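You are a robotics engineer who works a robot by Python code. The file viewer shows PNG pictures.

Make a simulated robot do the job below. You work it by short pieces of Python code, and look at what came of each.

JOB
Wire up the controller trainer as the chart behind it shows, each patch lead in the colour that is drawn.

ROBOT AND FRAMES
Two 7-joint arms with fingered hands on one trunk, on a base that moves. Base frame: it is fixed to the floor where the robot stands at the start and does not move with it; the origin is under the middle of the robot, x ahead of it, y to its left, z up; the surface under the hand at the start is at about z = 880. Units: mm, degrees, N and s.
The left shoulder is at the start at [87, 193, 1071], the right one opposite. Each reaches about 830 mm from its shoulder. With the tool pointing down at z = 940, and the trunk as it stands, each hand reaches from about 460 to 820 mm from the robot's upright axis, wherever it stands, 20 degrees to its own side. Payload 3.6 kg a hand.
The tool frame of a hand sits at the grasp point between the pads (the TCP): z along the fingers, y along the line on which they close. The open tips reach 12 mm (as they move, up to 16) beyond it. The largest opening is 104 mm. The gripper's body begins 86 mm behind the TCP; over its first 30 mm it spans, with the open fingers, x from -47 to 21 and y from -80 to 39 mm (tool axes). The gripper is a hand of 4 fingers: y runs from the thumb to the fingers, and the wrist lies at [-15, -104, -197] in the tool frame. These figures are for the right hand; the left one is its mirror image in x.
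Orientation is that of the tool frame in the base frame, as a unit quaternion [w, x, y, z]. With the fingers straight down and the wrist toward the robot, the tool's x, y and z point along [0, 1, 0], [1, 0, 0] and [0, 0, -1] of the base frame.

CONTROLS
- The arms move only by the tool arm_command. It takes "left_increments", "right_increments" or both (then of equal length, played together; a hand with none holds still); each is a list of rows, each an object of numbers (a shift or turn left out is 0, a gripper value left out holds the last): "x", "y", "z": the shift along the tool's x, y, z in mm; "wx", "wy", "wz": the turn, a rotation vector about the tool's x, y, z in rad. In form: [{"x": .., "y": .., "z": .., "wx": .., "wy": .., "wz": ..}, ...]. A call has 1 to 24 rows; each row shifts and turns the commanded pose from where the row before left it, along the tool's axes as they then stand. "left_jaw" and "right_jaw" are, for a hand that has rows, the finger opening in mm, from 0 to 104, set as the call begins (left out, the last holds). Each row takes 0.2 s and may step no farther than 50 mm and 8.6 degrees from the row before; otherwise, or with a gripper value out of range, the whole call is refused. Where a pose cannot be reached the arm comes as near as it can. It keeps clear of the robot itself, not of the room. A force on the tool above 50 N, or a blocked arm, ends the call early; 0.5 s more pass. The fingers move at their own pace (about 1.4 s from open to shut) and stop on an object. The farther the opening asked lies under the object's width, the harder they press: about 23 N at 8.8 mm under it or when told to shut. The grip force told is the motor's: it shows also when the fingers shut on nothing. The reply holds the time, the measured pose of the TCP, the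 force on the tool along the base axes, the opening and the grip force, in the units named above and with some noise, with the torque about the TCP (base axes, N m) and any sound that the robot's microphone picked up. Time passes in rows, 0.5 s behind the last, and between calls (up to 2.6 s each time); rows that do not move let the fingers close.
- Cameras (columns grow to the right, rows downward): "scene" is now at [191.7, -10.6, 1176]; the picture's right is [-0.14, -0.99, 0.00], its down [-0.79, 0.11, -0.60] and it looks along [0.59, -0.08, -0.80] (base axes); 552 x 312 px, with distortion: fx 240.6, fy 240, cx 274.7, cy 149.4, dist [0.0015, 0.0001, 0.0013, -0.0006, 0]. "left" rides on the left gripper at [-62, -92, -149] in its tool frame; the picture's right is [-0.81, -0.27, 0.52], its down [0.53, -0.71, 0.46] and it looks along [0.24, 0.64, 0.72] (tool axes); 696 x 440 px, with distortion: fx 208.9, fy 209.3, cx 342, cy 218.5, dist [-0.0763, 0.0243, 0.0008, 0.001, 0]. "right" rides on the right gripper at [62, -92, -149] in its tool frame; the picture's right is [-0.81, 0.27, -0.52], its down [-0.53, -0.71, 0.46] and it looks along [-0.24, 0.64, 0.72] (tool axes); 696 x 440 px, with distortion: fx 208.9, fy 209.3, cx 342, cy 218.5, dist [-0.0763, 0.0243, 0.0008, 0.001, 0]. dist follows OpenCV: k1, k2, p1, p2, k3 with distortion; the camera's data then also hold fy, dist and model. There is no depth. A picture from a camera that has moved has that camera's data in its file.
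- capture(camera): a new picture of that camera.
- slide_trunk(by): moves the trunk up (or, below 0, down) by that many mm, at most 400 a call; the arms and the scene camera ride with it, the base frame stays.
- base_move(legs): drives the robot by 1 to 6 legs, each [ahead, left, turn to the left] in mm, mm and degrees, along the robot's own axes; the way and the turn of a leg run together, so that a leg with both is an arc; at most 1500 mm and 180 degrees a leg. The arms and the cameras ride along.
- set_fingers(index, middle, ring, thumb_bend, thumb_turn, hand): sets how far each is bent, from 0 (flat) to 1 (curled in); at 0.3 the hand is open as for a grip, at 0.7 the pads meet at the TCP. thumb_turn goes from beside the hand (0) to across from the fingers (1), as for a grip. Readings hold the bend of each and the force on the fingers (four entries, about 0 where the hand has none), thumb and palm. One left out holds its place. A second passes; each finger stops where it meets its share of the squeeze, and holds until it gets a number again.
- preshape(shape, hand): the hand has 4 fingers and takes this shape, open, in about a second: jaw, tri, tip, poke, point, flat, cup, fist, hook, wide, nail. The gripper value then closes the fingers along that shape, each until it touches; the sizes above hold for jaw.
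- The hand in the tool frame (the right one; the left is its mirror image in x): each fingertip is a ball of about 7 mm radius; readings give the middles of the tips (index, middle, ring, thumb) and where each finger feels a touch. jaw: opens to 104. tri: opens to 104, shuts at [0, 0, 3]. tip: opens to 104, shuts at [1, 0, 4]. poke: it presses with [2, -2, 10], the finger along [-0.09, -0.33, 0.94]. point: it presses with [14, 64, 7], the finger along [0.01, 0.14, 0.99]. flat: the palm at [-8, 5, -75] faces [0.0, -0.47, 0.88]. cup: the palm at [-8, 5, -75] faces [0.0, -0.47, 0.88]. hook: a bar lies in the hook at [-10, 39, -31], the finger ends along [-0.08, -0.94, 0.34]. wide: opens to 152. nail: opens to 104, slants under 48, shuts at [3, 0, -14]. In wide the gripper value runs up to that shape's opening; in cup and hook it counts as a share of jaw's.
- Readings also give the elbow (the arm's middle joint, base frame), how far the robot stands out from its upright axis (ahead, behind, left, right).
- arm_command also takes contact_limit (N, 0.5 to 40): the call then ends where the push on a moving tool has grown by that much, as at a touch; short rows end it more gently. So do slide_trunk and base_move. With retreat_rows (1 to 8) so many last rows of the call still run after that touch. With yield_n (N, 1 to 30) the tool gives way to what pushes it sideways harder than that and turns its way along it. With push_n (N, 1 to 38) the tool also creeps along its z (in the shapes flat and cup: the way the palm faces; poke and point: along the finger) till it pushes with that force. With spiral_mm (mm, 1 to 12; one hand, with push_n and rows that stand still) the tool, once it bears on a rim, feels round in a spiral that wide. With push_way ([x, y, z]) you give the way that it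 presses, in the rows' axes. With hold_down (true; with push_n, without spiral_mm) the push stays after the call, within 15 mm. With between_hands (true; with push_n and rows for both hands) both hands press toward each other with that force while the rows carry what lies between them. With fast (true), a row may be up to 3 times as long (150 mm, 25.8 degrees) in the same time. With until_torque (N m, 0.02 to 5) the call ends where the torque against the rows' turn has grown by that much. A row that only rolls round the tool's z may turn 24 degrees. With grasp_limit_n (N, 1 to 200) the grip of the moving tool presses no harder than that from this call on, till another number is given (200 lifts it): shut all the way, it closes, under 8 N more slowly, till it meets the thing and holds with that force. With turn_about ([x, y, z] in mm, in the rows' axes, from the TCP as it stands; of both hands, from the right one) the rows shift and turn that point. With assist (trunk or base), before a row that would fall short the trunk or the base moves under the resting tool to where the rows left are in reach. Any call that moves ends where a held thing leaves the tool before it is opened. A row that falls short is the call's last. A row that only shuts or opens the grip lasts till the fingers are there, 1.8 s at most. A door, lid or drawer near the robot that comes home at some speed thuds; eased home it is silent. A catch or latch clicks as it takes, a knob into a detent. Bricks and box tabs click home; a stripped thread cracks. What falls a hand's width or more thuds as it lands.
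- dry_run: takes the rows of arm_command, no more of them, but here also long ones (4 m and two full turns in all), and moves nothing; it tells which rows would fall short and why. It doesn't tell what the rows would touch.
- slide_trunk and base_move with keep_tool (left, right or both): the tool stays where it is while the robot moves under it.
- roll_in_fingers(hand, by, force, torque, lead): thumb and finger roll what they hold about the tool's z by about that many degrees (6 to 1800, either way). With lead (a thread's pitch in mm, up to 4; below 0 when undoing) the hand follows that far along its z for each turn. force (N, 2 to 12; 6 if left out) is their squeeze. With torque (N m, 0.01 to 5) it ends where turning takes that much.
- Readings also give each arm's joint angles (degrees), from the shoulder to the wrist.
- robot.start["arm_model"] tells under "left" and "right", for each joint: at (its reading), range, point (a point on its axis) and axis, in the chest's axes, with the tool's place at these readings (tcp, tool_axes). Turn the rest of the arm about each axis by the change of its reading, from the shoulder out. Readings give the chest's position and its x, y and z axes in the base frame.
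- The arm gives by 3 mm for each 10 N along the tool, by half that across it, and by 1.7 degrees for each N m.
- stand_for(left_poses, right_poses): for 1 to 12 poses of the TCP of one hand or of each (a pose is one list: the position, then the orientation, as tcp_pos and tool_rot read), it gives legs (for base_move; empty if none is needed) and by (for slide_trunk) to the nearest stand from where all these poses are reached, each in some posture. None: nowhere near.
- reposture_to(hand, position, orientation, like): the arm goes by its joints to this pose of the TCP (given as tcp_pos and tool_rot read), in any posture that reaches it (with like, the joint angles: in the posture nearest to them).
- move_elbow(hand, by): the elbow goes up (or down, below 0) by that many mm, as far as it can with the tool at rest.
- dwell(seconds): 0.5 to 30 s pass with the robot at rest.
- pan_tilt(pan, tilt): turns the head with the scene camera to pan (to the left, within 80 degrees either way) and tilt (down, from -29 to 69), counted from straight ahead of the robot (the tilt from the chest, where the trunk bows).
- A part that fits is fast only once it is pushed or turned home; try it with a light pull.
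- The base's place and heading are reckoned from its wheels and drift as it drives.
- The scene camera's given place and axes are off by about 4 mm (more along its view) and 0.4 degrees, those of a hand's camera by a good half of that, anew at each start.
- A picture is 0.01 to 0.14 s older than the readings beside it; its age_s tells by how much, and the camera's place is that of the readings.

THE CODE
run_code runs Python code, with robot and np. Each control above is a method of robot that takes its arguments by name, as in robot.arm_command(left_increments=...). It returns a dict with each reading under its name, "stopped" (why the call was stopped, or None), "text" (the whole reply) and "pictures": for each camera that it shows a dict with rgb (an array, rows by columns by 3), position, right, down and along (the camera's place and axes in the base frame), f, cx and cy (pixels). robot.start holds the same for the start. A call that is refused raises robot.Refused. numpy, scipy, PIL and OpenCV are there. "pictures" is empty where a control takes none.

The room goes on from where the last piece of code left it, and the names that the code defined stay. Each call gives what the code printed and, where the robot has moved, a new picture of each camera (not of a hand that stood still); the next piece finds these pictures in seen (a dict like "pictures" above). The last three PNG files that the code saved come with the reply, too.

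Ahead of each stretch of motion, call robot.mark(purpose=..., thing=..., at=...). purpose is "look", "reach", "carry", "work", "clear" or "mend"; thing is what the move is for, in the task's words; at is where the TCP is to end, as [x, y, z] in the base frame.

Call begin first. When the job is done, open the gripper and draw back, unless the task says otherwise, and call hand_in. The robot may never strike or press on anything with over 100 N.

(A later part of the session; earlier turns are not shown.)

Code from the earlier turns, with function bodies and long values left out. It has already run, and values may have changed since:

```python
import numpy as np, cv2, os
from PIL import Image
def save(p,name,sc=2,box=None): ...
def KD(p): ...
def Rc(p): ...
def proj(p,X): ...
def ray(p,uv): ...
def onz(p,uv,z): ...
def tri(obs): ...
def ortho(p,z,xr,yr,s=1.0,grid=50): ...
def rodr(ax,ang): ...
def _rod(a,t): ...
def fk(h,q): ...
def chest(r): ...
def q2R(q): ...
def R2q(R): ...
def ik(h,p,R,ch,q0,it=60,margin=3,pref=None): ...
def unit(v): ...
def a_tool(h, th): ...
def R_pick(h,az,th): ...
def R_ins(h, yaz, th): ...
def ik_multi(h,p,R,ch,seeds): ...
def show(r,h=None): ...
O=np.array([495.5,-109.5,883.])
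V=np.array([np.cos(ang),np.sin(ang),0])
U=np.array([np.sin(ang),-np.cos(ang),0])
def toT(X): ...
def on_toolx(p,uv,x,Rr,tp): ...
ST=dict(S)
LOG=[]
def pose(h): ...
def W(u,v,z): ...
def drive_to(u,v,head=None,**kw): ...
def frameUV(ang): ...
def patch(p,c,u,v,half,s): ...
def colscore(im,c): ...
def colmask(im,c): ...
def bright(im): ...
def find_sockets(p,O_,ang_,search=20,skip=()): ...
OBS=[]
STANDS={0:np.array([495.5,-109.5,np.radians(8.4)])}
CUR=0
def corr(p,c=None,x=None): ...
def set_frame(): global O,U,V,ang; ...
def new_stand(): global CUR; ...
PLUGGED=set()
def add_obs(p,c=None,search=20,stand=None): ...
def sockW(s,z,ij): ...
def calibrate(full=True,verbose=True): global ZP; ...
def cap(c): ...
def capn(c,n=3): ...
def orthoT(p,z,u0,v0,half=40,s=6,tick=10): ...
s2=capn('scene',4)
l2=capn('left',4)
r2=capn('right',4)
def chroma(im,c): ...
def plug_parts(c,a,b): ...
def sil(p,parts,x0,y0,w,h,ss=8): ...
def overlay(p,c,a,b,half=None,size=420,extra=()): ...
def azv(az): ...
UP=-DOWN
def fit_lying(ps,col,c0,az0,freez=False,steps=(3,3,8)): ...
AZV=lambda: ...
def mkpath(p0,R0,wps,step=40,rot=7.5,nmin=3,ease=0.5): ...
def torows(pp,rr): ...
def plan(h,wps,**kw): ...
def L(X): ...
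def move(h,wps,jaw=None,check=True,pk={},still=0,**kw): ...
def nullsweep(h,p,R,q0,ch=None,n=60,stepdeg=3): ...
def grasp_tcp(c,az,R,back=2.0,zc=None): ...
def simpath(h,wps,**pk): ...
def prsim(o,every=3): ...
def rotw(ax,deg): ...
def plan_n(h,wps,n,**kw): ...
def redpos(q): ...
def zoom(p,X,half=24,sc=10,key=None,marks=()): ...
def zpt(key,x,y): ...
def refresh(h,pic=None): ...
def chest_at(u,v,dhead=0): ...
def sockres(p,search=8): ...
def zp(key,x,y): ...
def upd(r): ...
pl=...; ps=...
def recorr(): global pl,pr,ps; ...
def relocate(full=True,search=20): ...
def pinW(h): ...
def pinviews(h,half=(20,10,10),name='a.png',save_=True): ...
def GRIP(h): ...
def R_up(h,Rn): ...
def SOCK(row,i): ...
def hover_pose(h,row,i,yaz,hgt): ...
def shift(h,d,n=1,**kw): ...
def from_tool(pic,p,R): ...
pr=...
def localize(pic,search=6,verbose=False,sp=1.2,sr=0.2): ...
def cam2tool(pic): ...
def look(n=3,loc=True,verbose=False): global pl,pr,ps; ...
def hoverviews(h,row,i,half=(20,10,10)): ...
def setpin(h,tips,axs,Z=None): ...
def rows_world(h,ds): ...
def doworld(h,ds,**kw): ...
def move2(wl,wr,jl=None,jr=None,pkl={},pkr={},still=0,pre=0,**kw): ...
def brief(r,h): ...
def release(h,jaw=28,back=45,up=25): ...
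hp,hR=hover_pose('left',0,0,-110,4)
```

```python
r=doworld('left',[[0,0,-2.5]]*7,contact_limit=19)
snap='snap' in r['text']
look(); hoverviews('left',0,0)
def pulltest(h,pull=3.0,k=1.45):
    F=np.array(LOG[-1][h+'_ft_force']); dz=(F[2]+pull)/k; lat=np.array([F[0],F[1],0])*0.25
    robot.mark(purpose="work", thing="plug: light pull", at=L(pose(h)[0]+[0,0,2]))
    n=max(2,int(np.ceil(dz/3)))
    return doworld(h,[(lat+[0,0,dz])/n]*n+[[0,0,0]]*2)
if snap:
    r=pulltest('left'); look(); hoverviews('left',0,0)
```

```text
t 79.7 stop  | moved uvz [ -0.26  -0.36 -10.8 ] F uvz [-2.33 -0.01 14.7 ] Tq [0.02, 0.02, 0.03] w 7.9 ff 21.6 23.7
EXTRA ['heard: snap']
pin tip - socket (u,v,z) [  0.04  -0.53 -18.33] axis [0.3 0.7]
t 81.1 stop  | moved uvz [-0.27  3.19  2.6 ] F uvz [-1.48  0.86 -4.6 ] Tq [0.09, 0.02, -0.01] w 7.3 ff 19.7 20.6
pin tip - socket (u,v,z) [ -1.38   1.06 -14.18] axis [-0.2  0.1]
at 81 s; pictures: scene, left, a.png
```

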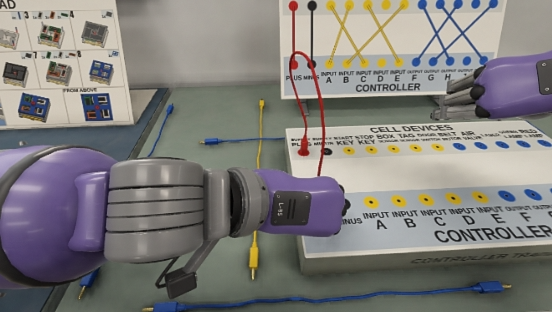

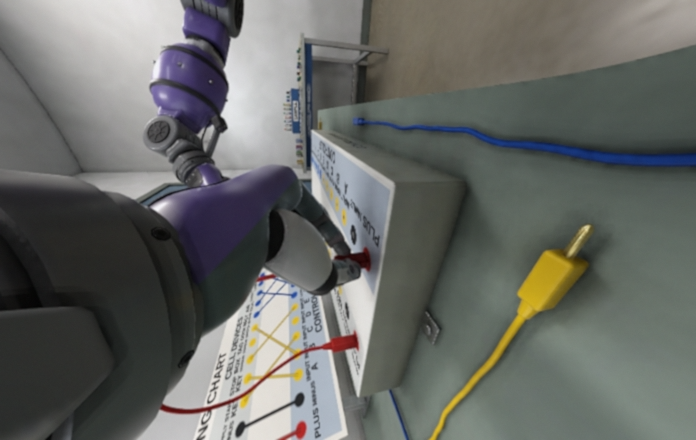

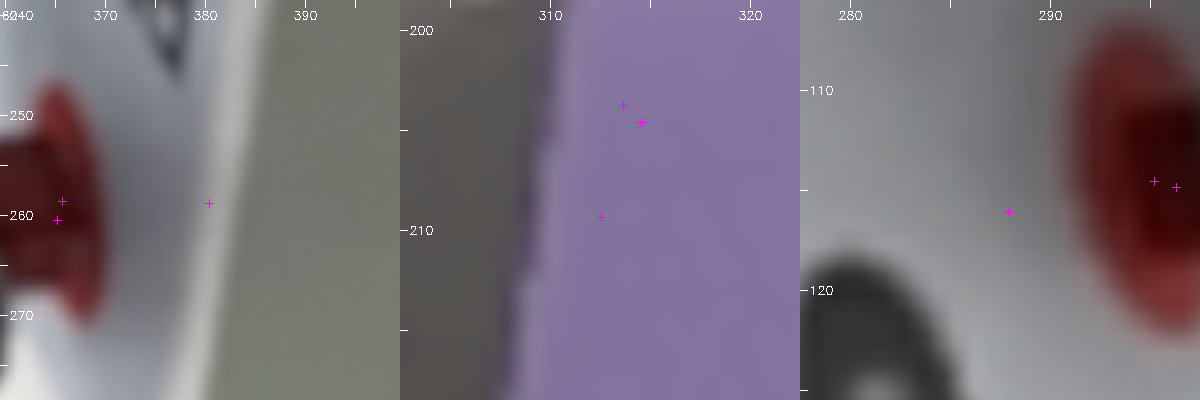

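```python
PLUGGED.add((0,0))
robot.mark(purpose="clear", thing="red plug in controller PLUS", at=L(W(-20,-30,935)))
r=release('left',back=28,up=30)
O1=STANDS[1]
def T_of(stand,X):
    s=STANDS[stand]; u,v=frameUV(s[2]); d=np.array(X)-[s[0],s[1],0]; return np.array([d@u,d@v,X[2]])
def W_of(stand,u_,v_,z):
    s=STANDS[stand]; u,v=frameUV(s[2]); return np.array([s[0],s[1],z])+u*u_+v*v_
s2,l2,r2=corr(s2),corr(l2),corr(r2)
X,res=tri([(s2,(289.5,99.3)),(l2,(355.5,201.5)),(r2,(208.5,68.5))]); print(T_of(1,X),res)
c,az=fit_lying([s2,l2,r2],'k',np.r_[X[:2],826.5],np.degrees(STANDS[1][2])); KF=T_of(1,c); KFaz=az-np.degrees(STANDS[1][2]); print(KF,KFaz)
Image.fromarray(np.hstack([overlay(p,c,azv(az),UP,size=300) for p in (s2,l2,r2)])).save('a.png')
for uu,vv in [(830,-345),(780,-345),(830,-320),(880,-320)]:
    ch=chest_at(uu,vv); print(uu,vv)
    for q,pts in nullsweep('left',W(*KF)+[0,0,4],R_pick('left',AZV()+KFaz,45),[110,20,-70,60,60,-40,30],ch)[::5]:
        print('  ',np.round(q),'elbow',toT(pts[3]).round(),'wrist',toT(pts[5]).round())
```

```text
left t 84.3 stop: None | T [ -8.1 -21.2 927.1] F [0.9, 0.0, -0.6] w 29.3 ff 0.0 q [105  39 -76 144  42 -53 -14] elbowT [-448.  -82.  998.]
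EXTRA ['left hand out of reach, approached as far as the arm can: row 5 (row 5: joint 4 at its end (1 is at the shoulder); short by 5.0 mm and 0.0 degrees)']
[555.66 465.28 825.74] [array([-0.1,  0.4]), array([0.3, 0.1]), array([ 0.2, -0.7])]
[556.1  462.79 826.5 ] -0.8500778170564498
830 -345
   [ 128.    9. -145.   39.   73.  -52.  159.] elbow [ 605.   50. 1072.] wrist [658. 311. 959.]
   [ 123.   14. -124.   39.   55.  -59.  155.] elbow [ 586.   47. 1053.] wrist [658. 311. 959.]
   [ 117.   16. -102.   39.   38.  -65.  149.] elbow [ 576.   42. 1028.] wrist [658. 311. 959.]
   [109.  16. -80.  39.  21. -68. 142.] elbow [ 576.   37. 1001.] wrist [658. 311. 959.]
   [103.  14. -58.  39.   3. -70. 135.] elbow [586.  32. 976.] wrist [658. 311. 959.]
   [ 98.   9. -36.  39. -14. -69. 127.] elbow [604.  27. 956.] wrist [658. 311. 959.]
   [ 95.   3. -15.  39. -32. -66. 119.] elbow [630.  24. 944.] wrist [658. 311. 959.]
   [ 94.  -5.   7.  39. -50. -61. 112.] elbow [658.  22. 943.] wrist [658. 311. 959.]
   [ 96. -11.  28.  39. -69. -54. 108.] elbow [685.  23. 952.] wrist [658. 311. 959.]
   [101. -17.  49.  39. -87. -47. 106.] elbow [705.  26. 969.] wrist [658. 311. 959.]
   [ 106.  -20.   70.   39. -107.  -40.  107.] elbow [717.  30. 991.] wrist [658. 311. 959.]
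   [ 112.  -21.   89.   39. -127.  -35.  112.] elbow [ 722.   34. 1014.] wrist [658. 311. 959.]
   [ 118.  -20.  107.   39. -149.  -31.  119.] elbow [ 719.   38. 1034.] wrist [658. 311. 959.]
780 -345
   [ 127.    3. -145.   36.   75.  -56.  159.] elbow [ 587.   51. 1066.] wrist [658. 311. 959.]
   [ 122.    7. -123.   36.   56.  -62.  156.] elbow [ 570.   50. 1048.] wrist [658. 311. 959.]
   [ 116.   10. -102.   36.   38.  -68.  151.] elbow [ 561.   47. 1026.] wrist [658. 311. 959.]
   [110.  10. -80.  36.  20. -71. 144.] elbow [ 561.   42. 1002.] wrist [658. 311. 959.]
   [104.   8. -58.  36.   1. -72. 137.] elbow [569.  37. 979.] wrist [658. 311. 959.]
   [ 99.   3. -37.  36. -17. -71. 130.] elbow [586.  31. 962.] wrist [658. 311. 959.]
   [ 96.  -3. -16.  36. -36. -68. 123.] elbow [608.  26. 952.] wrist [658. 311. 959.]
   [ 95.  -9.   5.  36. -54. -63. 118.] elbow [633.  23. 951.] wrist [658. 311. 959.]
   [ 97. -15.  27.  36. -73. -57. 114.] elbow [656.  22. 959.] wrist [658. 311. 959.]
   [101. -20.  48.  36. -92. -50. 113.] elbow [674.  23. 975.] wrist [658. 311. 959.]
830 -320
   [ 94. -22.  46.  55. -79. -48.  96.] elbow [733.  32. 944.] wrist [658. 311. 959.]
   [ 89. -14.  25.  55. -63. -58. 100.] elbow [701.  28. 918.] wrist [658. 311. 959.]
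   [ 86.  -5.   4.  55. -46. -66. 107.] elbow [660.  27. 906.] wrist [658. 311. 959.]
   [ 87.   5. -16.  55. -30. -73. 116.] elbow [617.  29. 909.] wrist [658. 311. 959.]
   [ 91.  14. -36.  54. -13. -77. 126.] elbow [580.  34. 928.] wrist [658. 311. 959.]
   [ 98.  20. -57.  54.   3. -77. 136.] elbow [553.  42. 957.] wrist [658. 311. 959.]
   [107.  23. -79.  54.  19. -76. 145.] elbow [539.  50. 993.] wrist [658. 311. 959.]
   [ 117.   23. -100.   54.   34.  -71.  154.] elbow [ 539.   58. 1031.] wrist [658. 311. 959.]
   [ 126.   20. -122.   54.   49.  -65.  162.] elbow [ 552.   65. 1068.] wrist [658. 311. 959.]
   [ 133.   14. -143.   55.   65.  -56.  168.] elbow [ 579.   70. 1098.] wrist [658. 311. 959.]
880 -320
   [103. -22.  69.  54. -90. -37.  87.] elbow [776.  47. 976.] wrist [658. 311. 959.]
   [ 95. -17.  48.  54. -73. -46.  90.] elbow [757.  39. 943.] wrist [658. 311. 959.]
   [ 89.  -9.  27.  54. -58. -56.  95.] elbow [724.  32. 918.] wrist [658. 311. 959.]
   [ 86.   0.   6.  54. -42. -64. 103.] elbow [683.  28. 906.] wrist [658. 311. 959.]
   [ 87.  10. -14.  54. -26. -70. 113.] elbow [640.  26. 910.] wrist [658. 311. 959.]
   [ 91.  19. -35.  54. -10. -73. 123.] elbow [603.  29. 930.] wrist [658. 311. 959.]
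   [ 98.  25. -56.  54.   6. -73. 133.] elbow [576.  34. 960.] wrist [658. 311. 959.]
   [107.  28. -78.  54.  20. -71. 143.] elbow [563.  40. 996.] wrist [658. 311. 959.]
   [ 117.   28. -101.   54.   35.  -67.  152.] elbow [ 563.   48. 1033.] wrist [658. 311. 959.]
   [ 126.   25. -123.   54.   49.  -60.  160.] elbow [ 576.   56. 1069.] wrist [658. 311. 959.]
   [ 133.   19. -145.   54.   64.  -52.  166.] elbow [ 602.   64. 1099.] wrist [658. 311. 959.]
at 84 s; pictures: scene, left, a.png
```

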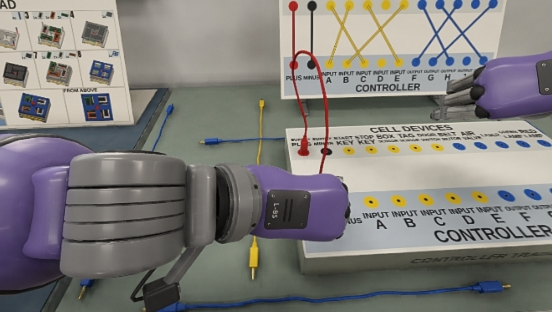

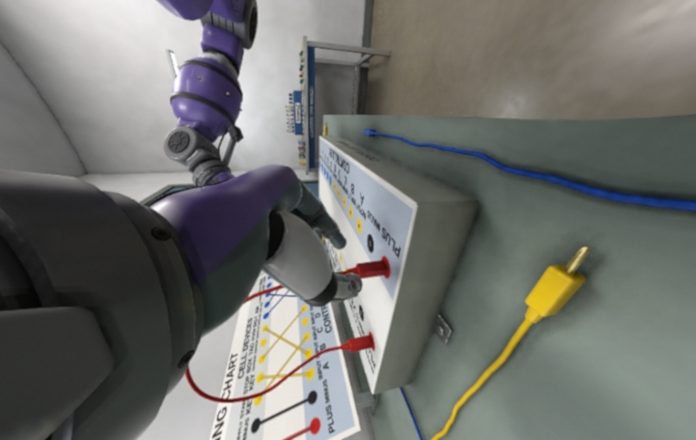

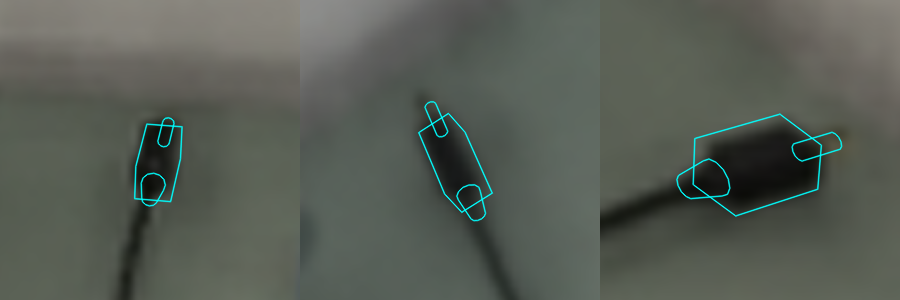

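```python
refresh('left'); refresh('right')
RpK=R_pick('left',AZV()+1,45)
wl=[(W(-80,-20,1000),R_ins('left',AZV()-105,45)),(W(-260,130,1140),RpK)]
prsim(simpath('left',wl))
robot.mark(purpose="reach", thing="black patch lead", at=L(W(*KF)))
r=move('left',wl)
robot.mark(purpose="look", thing="own knees and the table's legs", at=L(pose('left')[0]))
r=upd(robot.pan_tilt(pan=0,tilt=69)); pk_=capn('scene'); print(ST['stands out'],ST['robot x, y, heading'],pk_['position'])
```

```text
[108.  39. -78. 141.  45. -50. -15.] e 12.0 1.2 elbow [-447.  -80. 1008.] wrist [-163. -101. 1058.]
[130.  50. -76. 141.  77. -52. -20.] e 14.6 2.0 elbow [-494. -112. 1105.] wrist [-210.  -98. 1157.]
[138.  54. -73. 134. 105. -62. -53.] e 0.1 0.0 elbow [-508. -133. 1131.] wrist [-235.  -83. 1212.]
[142.  50. -71. 123. 118. -81. -77.] e 0.0 0.0 elbow [-495. -125. 1152.] wrist [-238.  -53. 1265.]
[147.  45. -72. 113. 121. -99. -95.] e 0.0 0.0 elbow [-474. -114. 1174.] wrist [-228.  -33. 1303.]
[ 153.   41.  -77.  107.  119. -112. -114.] e 0.0 0.0 elbow [-455. -112. 1201.] wrist [-209.  -21. 1324.]
[ 167.   38.  -95.  105.  116. -112. -138.] e 3.6 0.5 elbow [-441. -137. 1251.] wrist [-188.  -17. 1326.]
[ 167.   37. -100.  108.  102. -112. -157.] e 24.1 3.3 elbow [-436. -132. 1252.] wrist [-176.  -13. 1299.]
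[ 167.   34. -103.  113.   88. -112. -169.] e 30.4 4.4 elbow [-425. -127. 1255.] wrist [-155.  -23. 1264.]
[ 167.   30. -110.  120.   77. -112. -169.] e 51.4 9.4 elbow [-403. -116. 1260.] wrist [-128.  -42. 1209.]
DRY: left hand would fall short: row 1, 2, 3 (row 1: joint 4 at its end (1 is at the shoulder); short by 17.0 mm and 1.0 degrees; another posture of the arm reaches the last pose; with assist the robot looks for a place from which the rows are in reach)
left fingertips at the last pose, as now bent (base frame): [[539.0, 187.0, 1128.0], [509.0, 155.0, 1166.0], [494.0, 144.0, 1162.0], [555.0, 148.0, 1138.0]]
[495.0, 284.0, 435.0, 570.0] [63.7, -97.0, 9.2] [ 233.9   -69.8  1158.26]
at 86 s; pictures: scene
```

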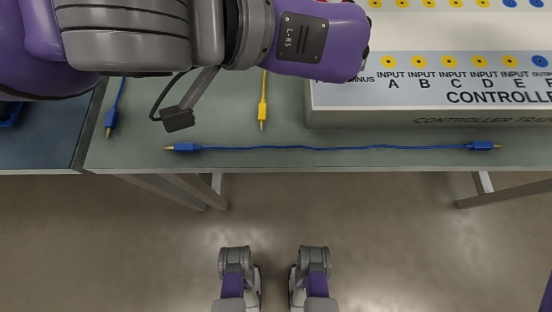

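```python
x,y,hd=ST['robot x, y, heading']
print([ (toT(onz(pk_,[(235,247)],z))[:2]-toT([x,y,0])[:2]) for z in (350,450,550)])
def jsim(h,q0,q1,n=8,ch=None):
    cp,cR=ch or chest(ST); out=[]
    for t in np.linspace(0,1,n+1):
        q=np.array(q0)*(1-t)+np.array(q1)*t; P,RR,pts,_=fk(h,q); out.append((q,cR@P+cp,cR@RR,pts@cR.T+cp))
    return out
def prj(o):
    for q,p,R,pts in o: print(np.round(q),'tcp',toT(p).round(),'elbow',toT(pts[3]).round(),'wrist',toT(pts[5]).round())
wl=[(W(-45,-22,950),R_ins('left',AZV()-135,45)),(W(-150,20,1040),R_ins('left',AZV()-125,45)@rotw([0,0,1],-60)),(W(-240,130,1120),R_ins('left',AZV()-105,45)@rotw([0,0,1],-125)),(W(-300,200,1140),RpK)]
prsim(simpath('left',wl))
print(robot.dry_run(left_increments=plan('left',wl)[:24])['text'], len(plan('left',wl)))
```

```text
[array([-121.89,  162.3 ]), array([-106.63,  163.54]), array([-91.37, 164.79])]
[111.  42. -79. 141.  51. -46. -20.] e 6.1 0.7 elbow [-457.  -84. 1022.] wrist [-171.  -97. 1062.]
[124.  50. -85. 132. 106. -39. -73.] e 0.2 0.0 elbow [-491. -107. 1077.] wrist [-210.  -41. 1099.]
[124.  61. -84. 137. 102. -29. -57.] e 0.0 0.0 elbow [-532. -156. 1076.] wrist [-260.  -60. 1100.]
[127.  71. -84. 141.  91. -21. -30.] e 1.7 0.2 elbow [-558. -202. 1082.] wrist [-297.  -79. 1108.]
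[129.  77. -83. 141.  74. -21.   5.] e 12.3 1.7 elbow [-569. -231. 1086.] wrist [-321.  -86. 1124.]
[132.  78. -82. 141.  49. -29.  45.] e 23.4 3.0 elbow [-571. -239. 1091.] wrist [-327.  -90. 1139.]
[138.  73. -83. 141.  37. -49.  73.] e 23.1 2.6 elbow [-562. -217. 1105.] wrist [-306.  -93. 1160.]
[141.  65. -83. 141.  34. -74.  94.] e 5.5 0.5 elbow [-542. -181. 1123.] wrist [-271.  -97. 1175.]
[142.  56. -81. 135.  37. -92. 108.] e 0.0 0.0 elbow [-516. -145. 1138.] wrist [-241.  -75. 1196.]
[ 142.   48.  -80.  125.   39. -106.  123.] e 0.0 0.0 elbow [-486. -115. 1147.] wrist [-216.  -40. 1218.]
[ 150.   42.  -88.  111.   49. -112.  140.] e 0.0 0.0 elbow [-458. -104. 1183.] wrist [-198.    7. 1245.]
[ 156.   36.  -96.   98.   61. -112.  153.] e 0.2 0.0 elbow [-432. -100. 1211.] wrist [-193.   52. 1269.]
left hand would fall short: row 13, 14, 15, 16, 18 (row 13: joint 4 at its end (1 is at the shoulder); short by 7.0 mm and 4.0 degrees; another posture of the arm reaches the last pose; with assist the robot looks for a place from which the rows are in reach)
left fingertips at the last pose, as now bent (base frame): [[589.0, 161.0, 1126.0], [534.0, 159.0, 1145.0], [522.0, 173.0, 1142.0], [561.0, 140.0, 1101.0]] 34
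at 86 s; pictures: scene
```

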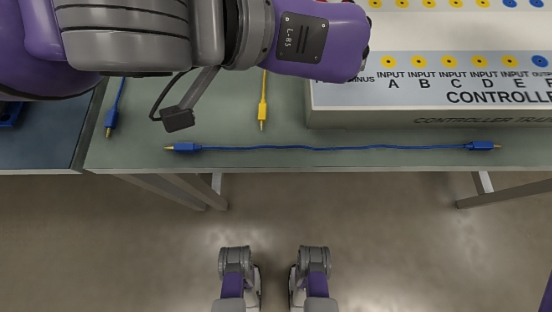

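```python
w1=[(W(-60,-15,960),R_ins('left',AZV()-135,45))]
o=simpath('left',w1); prsim(o); q1=o[-1][0]
print(robot.dry_run(left_increments=plan('left',w1))['text'])
goal=W(-300,210,1130)
ns=nullsweep('left',goal,RpK,[140,30,-90,80,50,-90,150])
for q,pts in ns[::4]: print(np.round(q),'elbow',toT(pts[3]).round(),'wrist',toT(pts[5]).round())
qg=min(ns,key=lambda t:abs(t[0][2]+100))[0]
prj(jsim('left',q1,qg))
```

```text
[117.  47. -82. 140.  65. -40. -32.] e 0.1 0.0 elbow [-479.  -98. 1047.] wrist [-192.  -84. 1076.]
[124.  52. -82. 130. 111. -42. -78.] e 0.0 0.0 elbow [-500. -116. 1077.] wrist [-225.  -32. 1110.]
every row is in reach
left fingertips at the last pose, as now bent (base frame): [[452.0, -68.0, 955.0], [441.0, -29.0, 998.0], [448.0, -30.0, 1015.0], [477.0, -32.0, 956.0]]
[ 150.   36.  -91.   97.   55. -114.  151.] elbow [-431.  -88. 1190.] wrist [-193.   62. 1259.]
[ 161.   35. -106.   97.   65. -105.  156.] elbow [-425. -108. 1231.] wrist [-193.   62. 1259.]
[124.  52. -82. 130. 111. -42. -78.] tcp [-60. -15. 960.] elbow [-500. -116. 1077.] wrist [-225.  -32. 1110.]
[128.  50. -84. 126. 105. -51. -49.] tcp [-90.   6. 943.] elbow [-492. -109. 1091.] wrist [-220.  -16. 1124.]
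[132.  48. -86. 122.  98. -59. -20.] tcp [-119.   28.  938.] elbow [-484. -103. 1106.] wrist [-215.   -0. 1138.]
[136.  46. -88. 118.  92. -68.   9.] tcp [-145.   52.  944.] elbow [-475.  -98. 1123.] wrist [-210.   14. 1155.]
[140.  44. -90. 114.  86. -76.  38.] tcp [-167.   81.  959.] elbow [-466.  -95. 1139.] wrist [-206.   27. 1173.]
[144.  42. -92. 109.  79. -84.  67.] tcp [-189.  117.  983.] elbow [-458.  -93. 1157.] wrist [-202.   38. 1192.]
[148.  40. -94. 105.  73. -93.  96.] tcp [-217.  156. 1018.] elbow [-448.  -93. 1175.] wrist [-198.   48. 1213.]
[ 151.   38.  -96.  101.   67. -101.  125.] tcp [-254.  191. 1067.] elbow [-439.  -95. 1193.] wrist [-195.   56. 1235.]
[ 155.   36.  -98.   97.   60. -110.  154.] tcp [-300.  210. 1130.] elbow [-429.  -98. 1211.] wrist [-193.   62. 1259.]
at 86 s; pictures: scene
```

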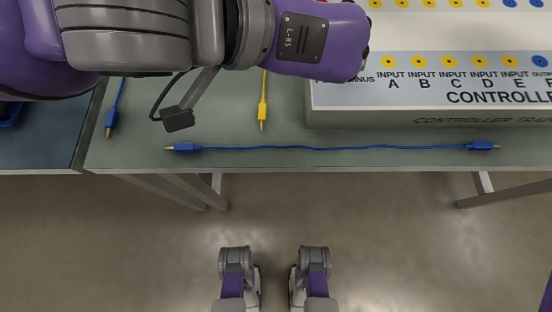

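```python
print('bench foot',T_of(1,onz(r2,[(402,334)],0)[0]),T_of(1,onz(r2,[(388,313)],0)[0]),'door foot',T_of(1,onz(r2,[(268,246)],0)[0]))
def repost(h,p,R,like):
    r=upd(robot.reposture_to(hand=h,position=L(p),orientation=R2q(R),like=[float(t) for t in like])); brief(r,h); return r
robot.mark(purpose="reach", thing="black patch lead", at=L(W(*KF)))
r=move('left',w1)
r=repost('left',goal,RpK,qg)
```

```text
bench foot [2111.84  404.5     0.  ] [1956.13  495.24    0.  ] door foot [979.62 487.1    0.  ]
left t 87.1 stop: None | T [-62.4 -14.6 959.3] F [0.7, 0.1, 0.0] w 29.3 ff 0.0 q [120  52 -78 130 110 -45 -78] elbowT [-498. -116. 1063.]
   err [ 0.03  2.43 -0.7 ] deg 0.32
left t 91.8 stop: None | T [-299.4  208.9 1130.9] F [0.4, -0.2, 0.7] w 29.3 ff 0.0 q [ 155   36  -97   97   60 -111  154] elbowT [-430.  -97. 1210.]
at 92 s; pictures: scene, left
```

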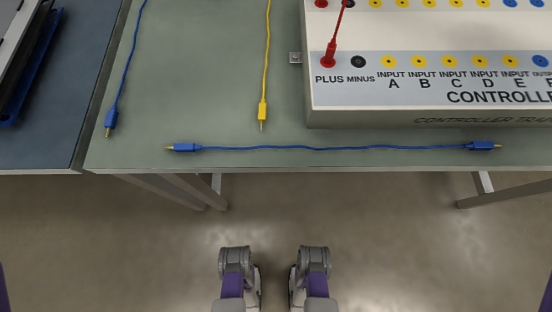

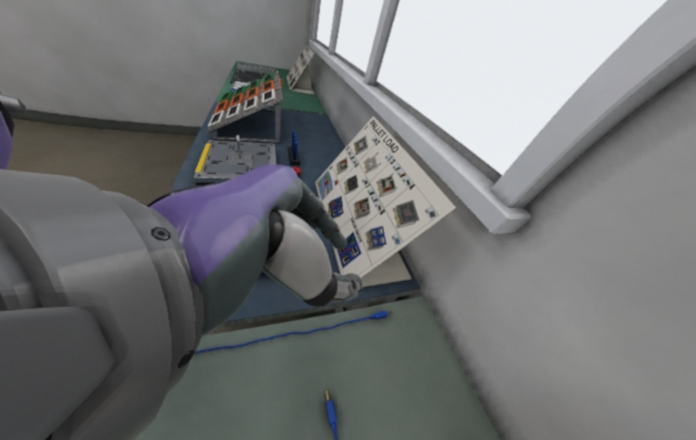

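```python
def goto(u,v,pan,tilt,head=None):
    r=drive_to(u,v,head); new_stand()
    if abs(ST['head pan, tilt'][0]-pan)>3 or abs(ST['head pan, tilt'][1]-tilt)>3: r=upd(robot.pan_tilt(pan=pan,tilt=tilt))
    return r
def relocate(search=22):
    look(loc=False)
    OBS[:]=[o for o in OBS if o['stand']!=CUR]
    n=[add_obs(p,search=search) for p in (ps,pr,pl)]; calibrate(full=False,verbose=False)
    look(); x,y,hd=ST['robot x, y, heading']
    print('sockets seen',n,'O',O,'ang %.2f'%AZV(),'robot T',toT([x,y,0])[:2],'heading rel %.1f'%(hd-AZV()),'L',toT(pose('left')[0]),'R',toT(pose('right')[0]))
r=goto(830,-348,22,38)
```

```text
leg [  74.1 -909.4    0. ] stopped stopped in leg 1: the robot was blocked (the scanner: something stands in the base's way); the commanded pose is now the measured one now [ 693.75 -353.9 ] 10.5 t 103.2
at 105 s; pictures: scene, right, left
```

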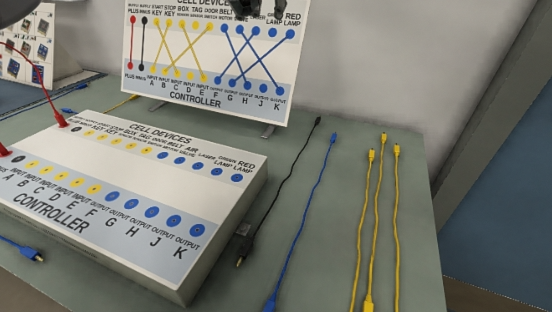

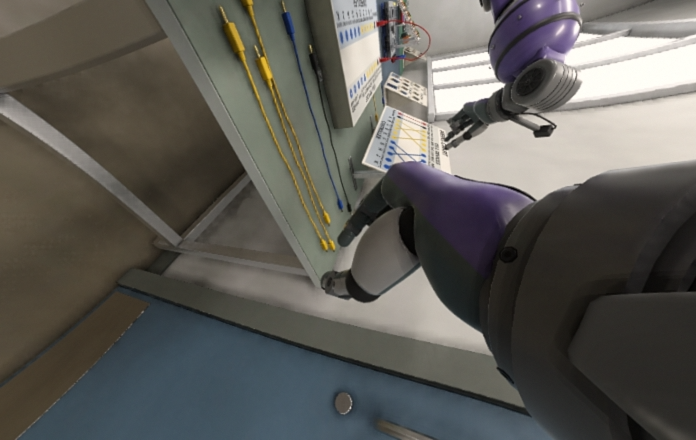

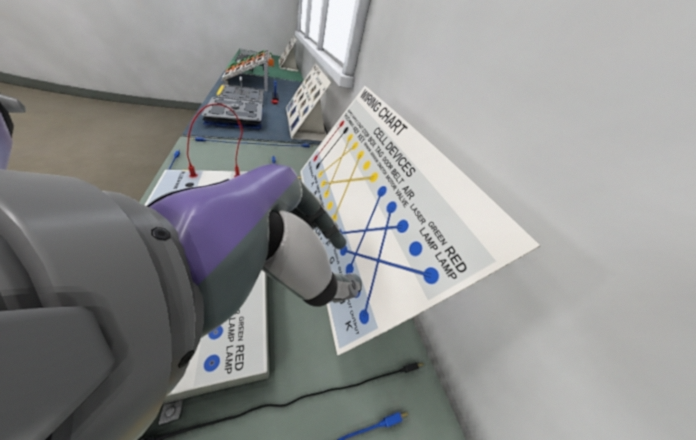

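```python
relocate()
c,az=fit_lying([ps,pl],'k',W(*KF),AZV()+1); print(toT(c),az-AZV())
Image.fromarray(np.hstack([overlay(p,c,azv(az),UP,size=400) for p in (ps,pl,pr)])).save('a.png')
```

```text
sockets seen [22, 0, 3] O [473.16 -91.71 880.88] ang 10.14 robot T [ 707.3  -349.41] heading rel 0.4 L [ 479.79  274.37 1130.18] R [978.05 130.86 997.41]
[555.17 464.3  826.5 ] -0.5327098607248626
at 105 s; pictures: a.png
```

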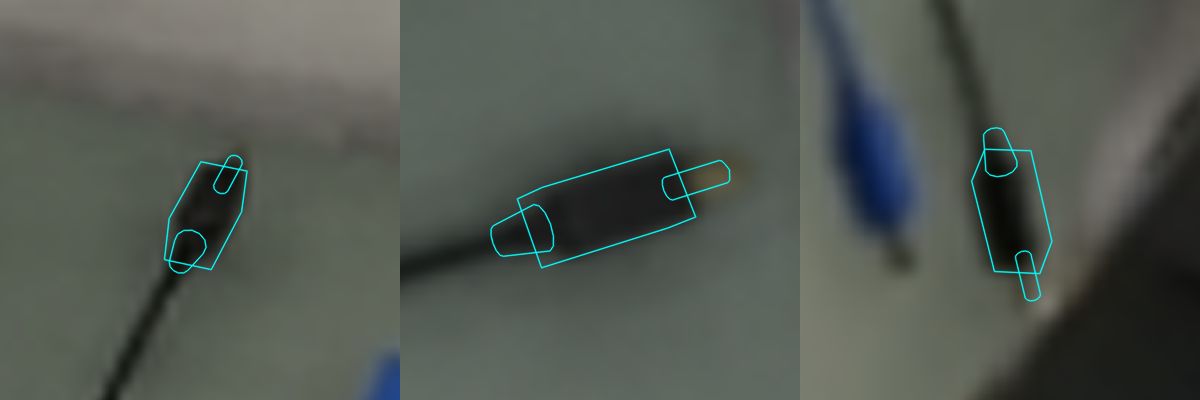

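```python
cK=c+1.5*V; azK=AZV()+0.0; RpK=R_pick('left',azK,45)
tg=grasp_tcp(cK,azK,RpK)
for dh in (0,-8,-15):
    ch=chest_at(707,-349,dh); print(dh)
    for q,pts in nullsweep('left',tg,RpK,[110,10,-80,40,20,-70,140],ch)[::5][:7]:
        print('  ',np.round(q),'elbow',toT(pts[3]).round(),'wrist',toT(pts[5]).round())
print(robot.stand_for(left_poses=[L(tg)+R2q(RpK)])['text'])
wl=[(W(600,310,1050),RpK),(W(595,420,900),RpK),(tg+[0,0,25],RpK),(tg,RpK)]
print(robot.dry_run(left_increments=plan('left',wl))['text'])
```

```text
0
-8
   [ 98. -21.  45.  45. -92. -56. 114.] elbow [657.  22. 959.] wrist [660. 311. 959.]
   [ 93. -15.  24.  45. -73. -64. 116.] elbow [633.  24. 939.] wrist [660. 311. 959.]
   [ 91.  -7.   4.  45. -55. -71. 120.] elbow [602.  29. 929.] wrist [660. 311. 959.]
   [ 92.   0. -17.  45. -36. -77. 126.] elbow [571.  37. 931.] wrist [660. 311. 959.]
   [ 96.   7. -37.  45. -18. -81. 134.] elbow [543.  47. 945.] wrist [660. 311. 959.]
   [101.  13. -58.  45.   1. -83. 142.] elbow [523.  57. 968.] wrist [660. 311. 959.]
   [109.  15. -79.  45.  19. -81. 150.] elbow [512.  65. 996.] wrist [660. 311. 959.]
-15
   [ 98. -22.  59.  58. -96. -49. 106.] elbow [702.  25. 957.] wrist [660. 311. 959.]
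   [ 91. -16.  39.  58. -79. -59. 106.] elbow [675.  24. 925.] wrist [660. 311. 959.]
   [ 86.  -7.  19.  58. -62. -69. 110.] elbow [636.  28. 903.] wrist [660. 311. 959.]
   [ 85.   3.  -1.  58. -45. -78. 117.] elbow [592.  37. 897.] wrist [660. 311. 959.]
   [ 86.  13. -20.  58. -27. -84. 126.] elbow [551.  48. 907.] wrist [660. 311. 959.]
   [ 91.  21. -40.  58. -10. -88. 136.] elbow [517.  61. 931.] wrist [660. 311. 959.]
   [ 99.  27. -61.  58.   7. -88. 145.] elbow [496.  73. 963.] wrist [660. 311. 959.]
legs: [[75.0, 150.0, 0.0], [0.0, 0.0, -30.0]]
by: -100.0
left hand would fall short: row 11, 12 (row 11: the arm is stretched; short by 3.0 mm and 0.0 degrees; the last pose is in reach with the trunk moved by -50.0 mm; with assist the robot looks for a place from which the rows are in reach)
left fingertips at the last pose, as now bent (base frame): [[1026.0, -535.0, 827.0], [989.0, -567.0, 858.0], [972.0, -573.0, 852.0], [1033.0, -578.0, 828.0]]
at 105 s; pictures: scene
```

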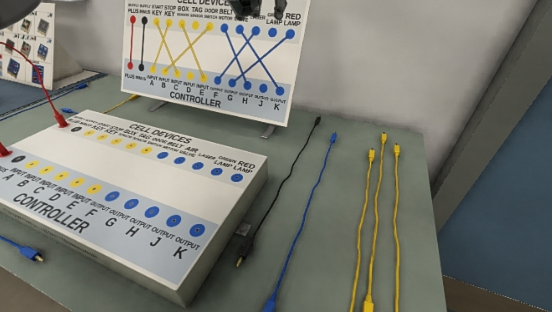

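```python
KF=toT(cK)
r=upd(robot.base_move(legs=[[0,0,-9.]])); print(r['stopped'],r['robot x, y, heading']); new_stand()
r=upd(robot.dwell(seconds=0.5))
relocate()
cK=W(*KF); azK=AZV(); RpK=R_pick('left',azK,45); tg=grasp_tcp(cK,azK,RpK)
wl=[(W(610,370,980),RpK),(tg+18*U-10*V+[0,0,45],RpK)]
prsim(simpath('left',wl))
r=move('left',wl,pk=dict(step=30))
look()
c,az=fit_lying([pl],'k',cK,azK); print(toT(c),az-AZV())
Image.fromarray(np.hstack([overlay(p,cK,azv(azK),UP,size=400) for p in (ps,pl,pr)])).save('a.png')
```

```text
None [251.6, -847.1, 1.5]
sockets seen [17, 0, 3] O [472.62 -91.16 880.88] ang 10.23 robot T [ 704.65 -351.8 ] heading rel -8.7 L [ 578.22  301.16 1131.41] R [1050.1    82.26  999.27]
[ 155.   36.  -97.   97.   60. -111.  154.] e 0.0 0.0 elbow [ 406.   19. 1207.] wrist [ 663.  139. 1260.]
[ 145.   29. -101.   91.   55. -107.  163.] e 0.0 0.0 elbow [ 441.   49. 1169.] wrist [ 699.  181. 1171.]
[ 134.   22. -106.   75.   49.  -98.  166.] e 0.0 0.0 elbow [ 482.   71. 1116.] wrist [ 712.  241. 1075.]
[ 125.   17. -109.   53.   45.  -82.  161.] e 0.0 0.0 elbow [ 507.   77. 1068.] wrist [ 678.  301. 1004.]
left t 108.9 stop: None | T [574.5 450.6 874.3] F [0.7, -0.1, 0.1] w 29.3 ff 0.1 q [ 124   17 -106   53   43  -82  160] elbowT [ 509.   79. 1068.]
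   err [-0.71 -1.51 -1.09] deg 0.19
[551.59 474.84 826.5 ] -21.237029010269204
at 109 s; pictures: scene, right, left, a.png
```

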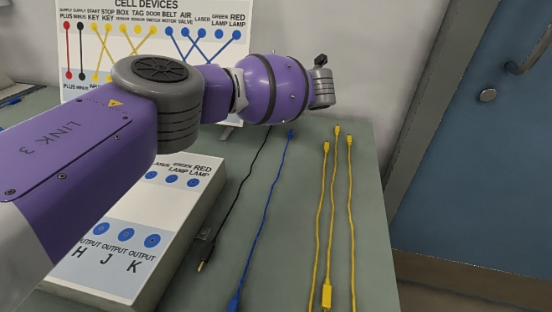

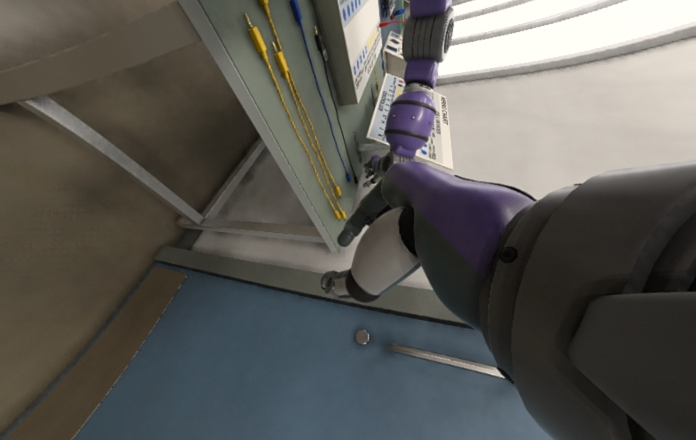

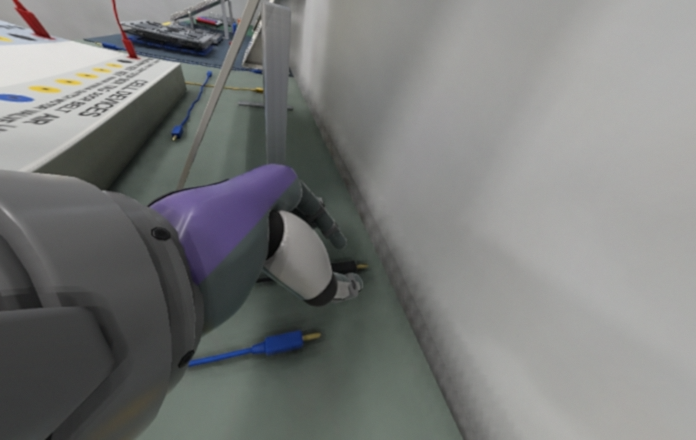

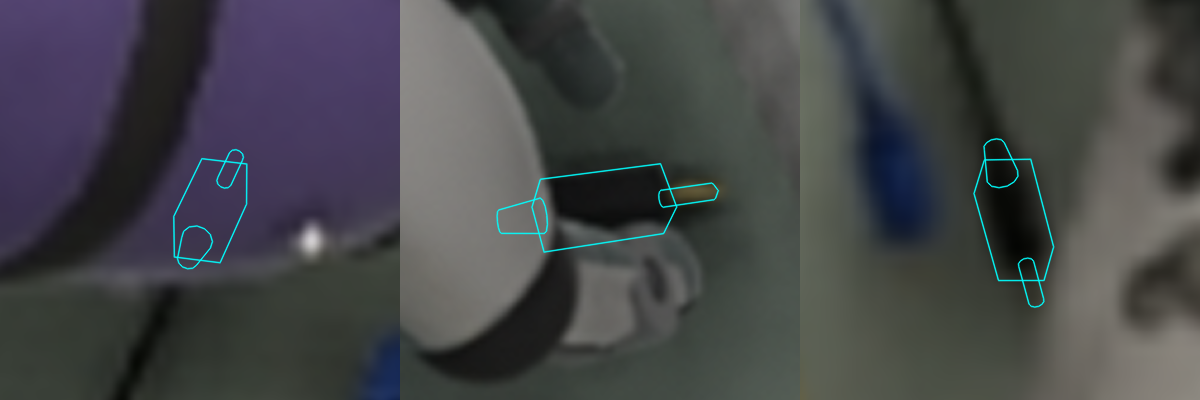

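```python
def pick_down(h,c,az,R,thing):
    tg=grasp_tcp(c,az,R,back=1.0)
    r=move(h,[(tg+[0,0,9],R)],pk=dict(step=20,nmin=2))
    if r is None or r['stopped']: return r
    p,_=refresh(h)
    r=move(h,[(tg+[0,0,-3],R)],pk=dict(step=5),contact_limit=2.0,check=False)
    print('finger forces',r[h+'_finger forces'])
    return r
def pinch(h,thing,lift=40):
    robot.mark(purpose="work", thing=thing+": pinch", at=L(pose(h)[0]))
    r=upd(robot.arm_command(**{h+'_increments':[{'x':0.}]*5,h+'_jaw':0.})); brief(r,h); print(r[h+'_fingertips'])
    return r
r=pick_down('left',cK,azK,RpK,'black plug')
look(); p,R=pose('left'); tips=[p+R@np.array(t) for t in ST['left_fingertips']]; print([toT(t) for t in tips[::3]],KF)
Image.fromarray(np.hstack([overlay(q,cK,azv(azK),UP,size=400,extra=tips[::3]) for q in (pl,pr)])).save('a.png')
```

```text
left t 109.8 stop: None | T [556.  466.  839.1] F [0.5, -1.0, -0.4] w 29.3 ff 0.0 q [ 119   16 -106   44   42  -76  158] elbowT [ 516.   71. 1041.]
   err [ 3.57 -0.18 -0.29] deg 0.27
left t 111.2 stop: stopped in row 4 (left hand): the force on the tool changed by as much as was asked; the commanded pose now lies on the row's line, as far along as the tool got | T [556.4 465.7 832.3] F [0.3, 0.2, 2.1] w 29.0 ff 0.9 q [ 119   15 -109   44   44  -75  160] elbowT [ 520.   75. 1039.]
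   err [ 3.37 -0.68  4.91] deg 0.18
finger forces [0.9, 0.0, 0.1, 0.1, 0.0, 0.1]
[array([535.38, 465.32, 829.35]), array([578.38, 464.91, 829.71])] [555.17 465.8  826.5 ]
at 111 s; pictures: scene, left, a.png
```

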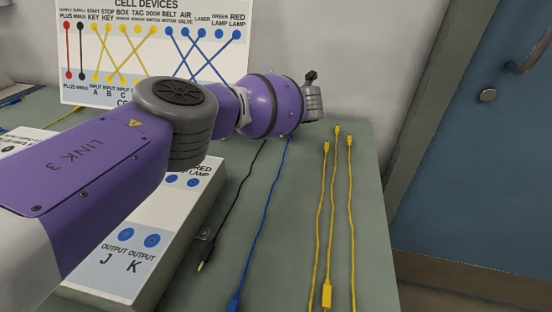

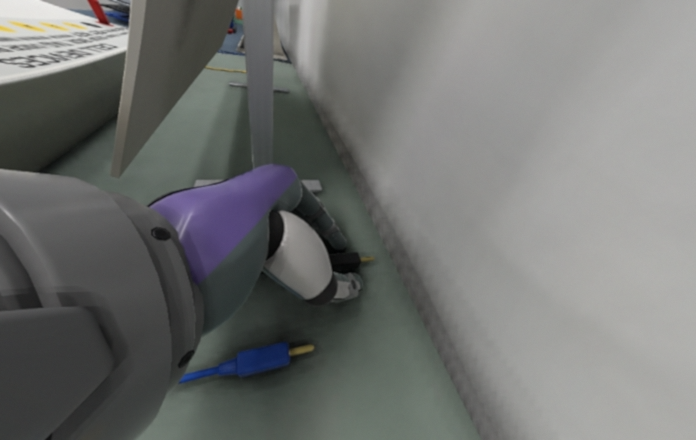

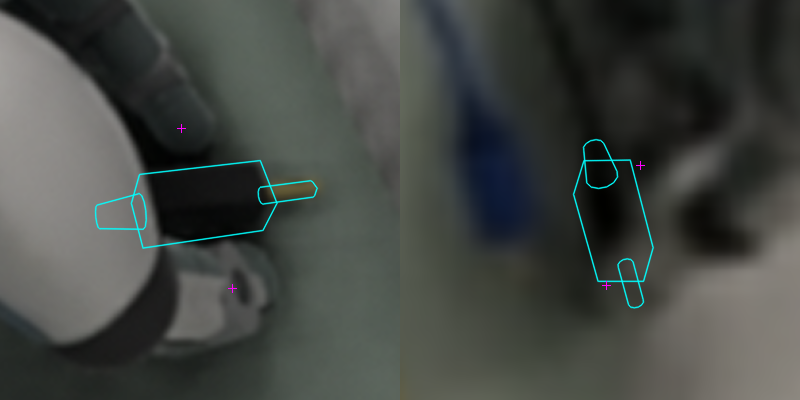

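```python
def RB(x,y,z):
    X,Y,hd=ST['robot x, y, heading']; return np.array([X,Y,0])+rotw(UP,hd)@np.array([x,y,0.])+[0,0,z]
def toRB(P):
    X,Y,hd=ST['robot x, y, heading']; return rotw(UP,-hd)@(np.array(P)-[X,Y,0])
def HD(): return ST['robot x, y, heading'][2]
def R_high(h,az,pitch=35):
    s=-1 if h=='left' else 1
    return R_pick(h,HD()+az,45)@rotw([0,1,0],s*pitch)
r=pinch('left','black plug')
refresh('left'); p,R=pose('left')
Rhi=R_high('left',-55); print(Rhi@a_tool('left',45))
wl=[(p+14*U-10*V+[0,0,45],R),(W(610,370,985),R),(W(660,250,1180),R_high('left',-25,20)),(RB(590,-20,1290),Rhi),(RB(590,-60,1380),Rhi)]
prsim(simpath('left',wl,step=30))
wr=[(RB(470,-190,1000),R_ins('right',HD()+90,45))]
prsim(simpath('right',wr))
```

```text
left t 113.1 stop: None | T [556.4 465.5 831.9] F [0.0, -0.5, 0.1] w 8.9 ff 9.3 q [ 119   15 -109   44   44  -75  160] elbowT [ 520.   75. 1039.]
[[-2.9, 7.8, 3.9], [8.6, -4.2, -54.4], [24.5, -6.9, -62.3], [-0.7, -14.9, 1.9]]
[ 0.49 -0.66  0.57]
[ 124.   17. -108.   51.   45.  -80.  160.] e 0.0 0.0 elbow [ 508.   75. 1066.] wrist [ 672.  305. 1001.]
[ 132.   22. -106.   70.   48.  -93.  163.] e 0.0 0.0 elbow [ 483.   71. 1109.] wrist [ 697.  260. 1068.]
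[ 140.   27. -103.   88.   50. -103.  167.] e 0.0 0.0 elbow [ 455.   59. 1148.] wrist [ 709.  196. 1129.]
[ 148.   37.  -99.  109.   50. -103.  167.] e 0.0 0.0 elbow [ 402.   30. 1179.] wrist [ 680.  111. 1184.]
[154.  43. -93. 120.  50. -99. 162.] e 0.0 0.0 elbow [ 368.    2. 1199.] wrist [ 652.   50. 1233.]
[156.  44. -88. 120.  50. -88. 157.] e 0.0 0.0 elbow [ 364.   -5. 1207.] wrist [ 644.   34. 1267.]
[155.  38. -84. 114.  49. -76. 156.] e 0.0 0.0 elbow [ 394.    9. 1215.] wrist [ 672.   37. 1290.]
[156.  31. -81. 104.  52. -67. 151.] e 0.0 0.0 elbow [ 427.   16. 1231.] wrist [ 697.   45. 1331.]
[162.  23. -78.  89.  59. -67. 144.] e 0.0 0.0 elbow [ 469.    5. 1266.] wrist [ 723.   41. 1399.]
[-20.  87.  70. 124. 113. -51. -77.] e 0.0 0.0 elbow [1221. -325. 1075.] wrist [1134.  -58. 1148.]
[-21.  96.  70. 135.  97. -43. -52.] e 0.0 0.0 elbow [1221. -286. 1102.] wrist [1047.  -59. 1150.]
at 113 s; pictures: scene, left
```

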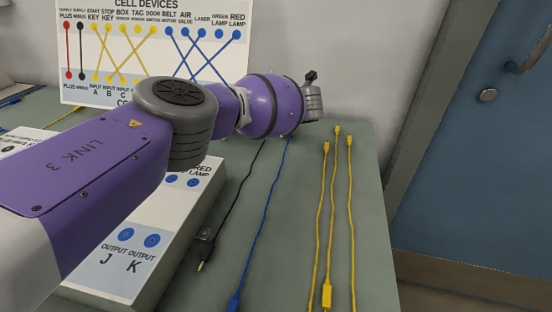

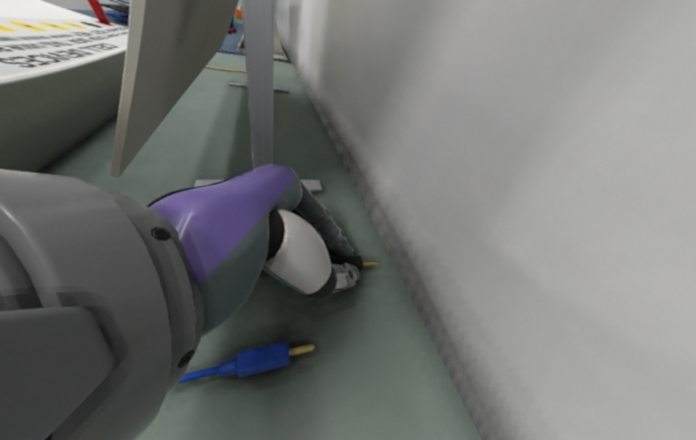

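```python
robot.mark(purpose="carry", thing="black patch lead", at=L(RB(590,-60,1385)))
wl=[(p+14*U-10*V+[0,0,45],R),(W(610,370,985),R),(W(645,260,1160),R_high('left',-15,20)),(W(670,210,1320),R_high('left',-40,35)),(RB(590,-60,1385),Rhi)]
prsim(simpath('left',wl,step=35),4)
r=move2(wl,[(RB(470,-130,1035),R_ins('right',HD()+90,45))],jr=34,pkl=dict(step=35))
```

```text
[ 121.   16. -109.   47.   44.  -77.  160.] e 0.2 0.0 elbow [ 514.   75. 1050.] wrist [664. 311. 976.]
[ 133.   22. -106.   73.   48.  -96.  164.] e 0.0 0.0 elbow [ 479.   70. 1116.] wrist [ 702.  250. 1078.]
[ 144.   32. -101.  101.   49. -105.  169.] e 0.0 0.0 elbow [ 428.   45. 1167.] wrist [ 700.  144. 1159.]
[ 154.   41.  -93.  119.   47. -104.  166.] e 0.0 0.0 elbow [ 381.   10. 1200.] wrist [ 667.   50. 1229.]
[161.  49. -81. 120.  54. -87. 153.] e 0.0 0.0 elbow [ 338.  -31. 1216.] wrist [ 605.    2. 1323.]
[163.  42. -76. 108.  60. -76. 145.] e 0.0 0.0 elbow [ 370.  -21. 1238.] wrist [ 621.   10. 1378.]
[162.  22. -77.  88.  59. -68. 142.] e 0.0 0.0 elbow [ 472.    6. 1265.] wrist [ 723.   41. 1404.]
left t 119.2 stop: None | T [ 855.5  224.7 1382.1] F [0.4, -0.4, -0.2] w 6.9 ff 9.0 q [154  19 -65  87  52 -75 137] elbowT [ 486.   27. 1234.]
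   err [ 2.73 -1.46 -2.9 ]
right t 119.2 stop: None | T [ 905.5   92.6 1033.6] F [0.6, 0.4, 0.7] w 34.2 ff 0.0 q [-15 109  71 136  93 -43 -34] elbowT [1210. -238. 1151.]
   err [-0.24 -1.05 -1.4 ]
at 119 s; pictures: scene, right, left
```

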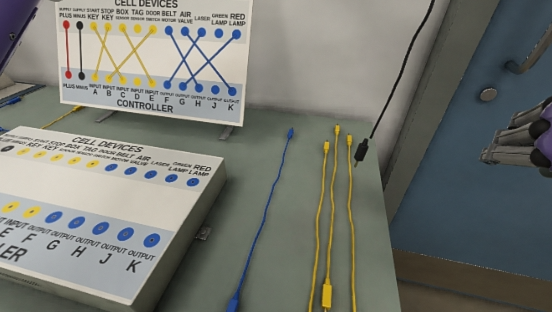

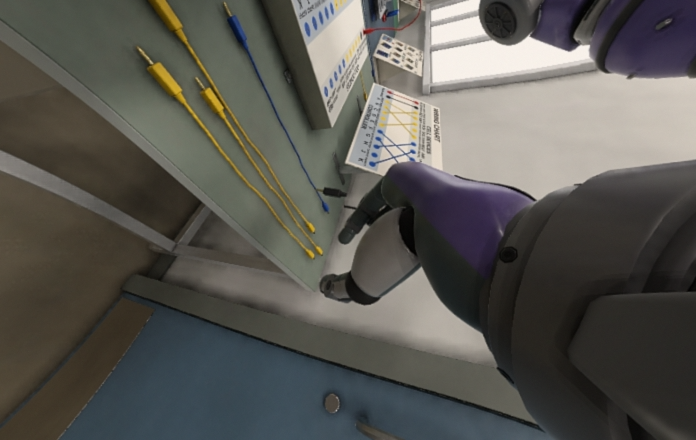

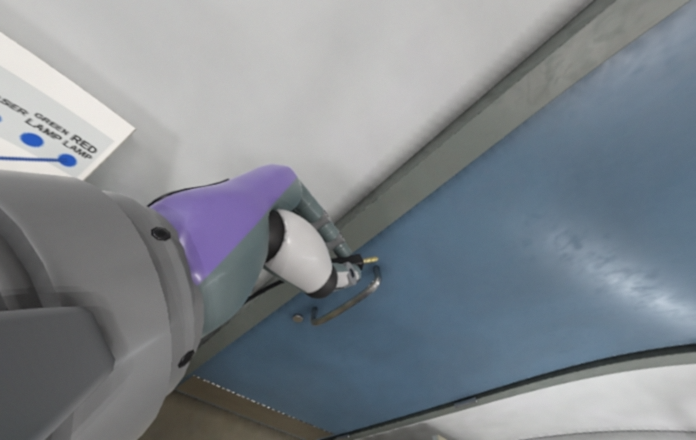

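```python
robot.mark(purpose="reach", thing="black lead's second plug", at=L(RB(545,-20,950)))
r=upd(robot.dwell(seconds=3.0)); a1=cap('scene'); r=upd(robot.dwell(seconds=0.5)); look()
print(np.abs(a1['rgb'][120:190,370:440].astype(int)-ps['rgb'][120:190,370:440]).max())
ex=pose('left')[0]+[0,0,-430]-50*unit(np.r_[(pose('left')[1]@a_tool('left',45))[:2],0])
Image.fromarray(np.hstack([zoom(ps,ex,half=40,sc=5,key=0,marks=[ex]),zoom(pr,ex,half=40,sc=5,key=1,marks=[ex])])).save('a.png')
```

```text
99
at 124 s; pictures: scene, a.png
```

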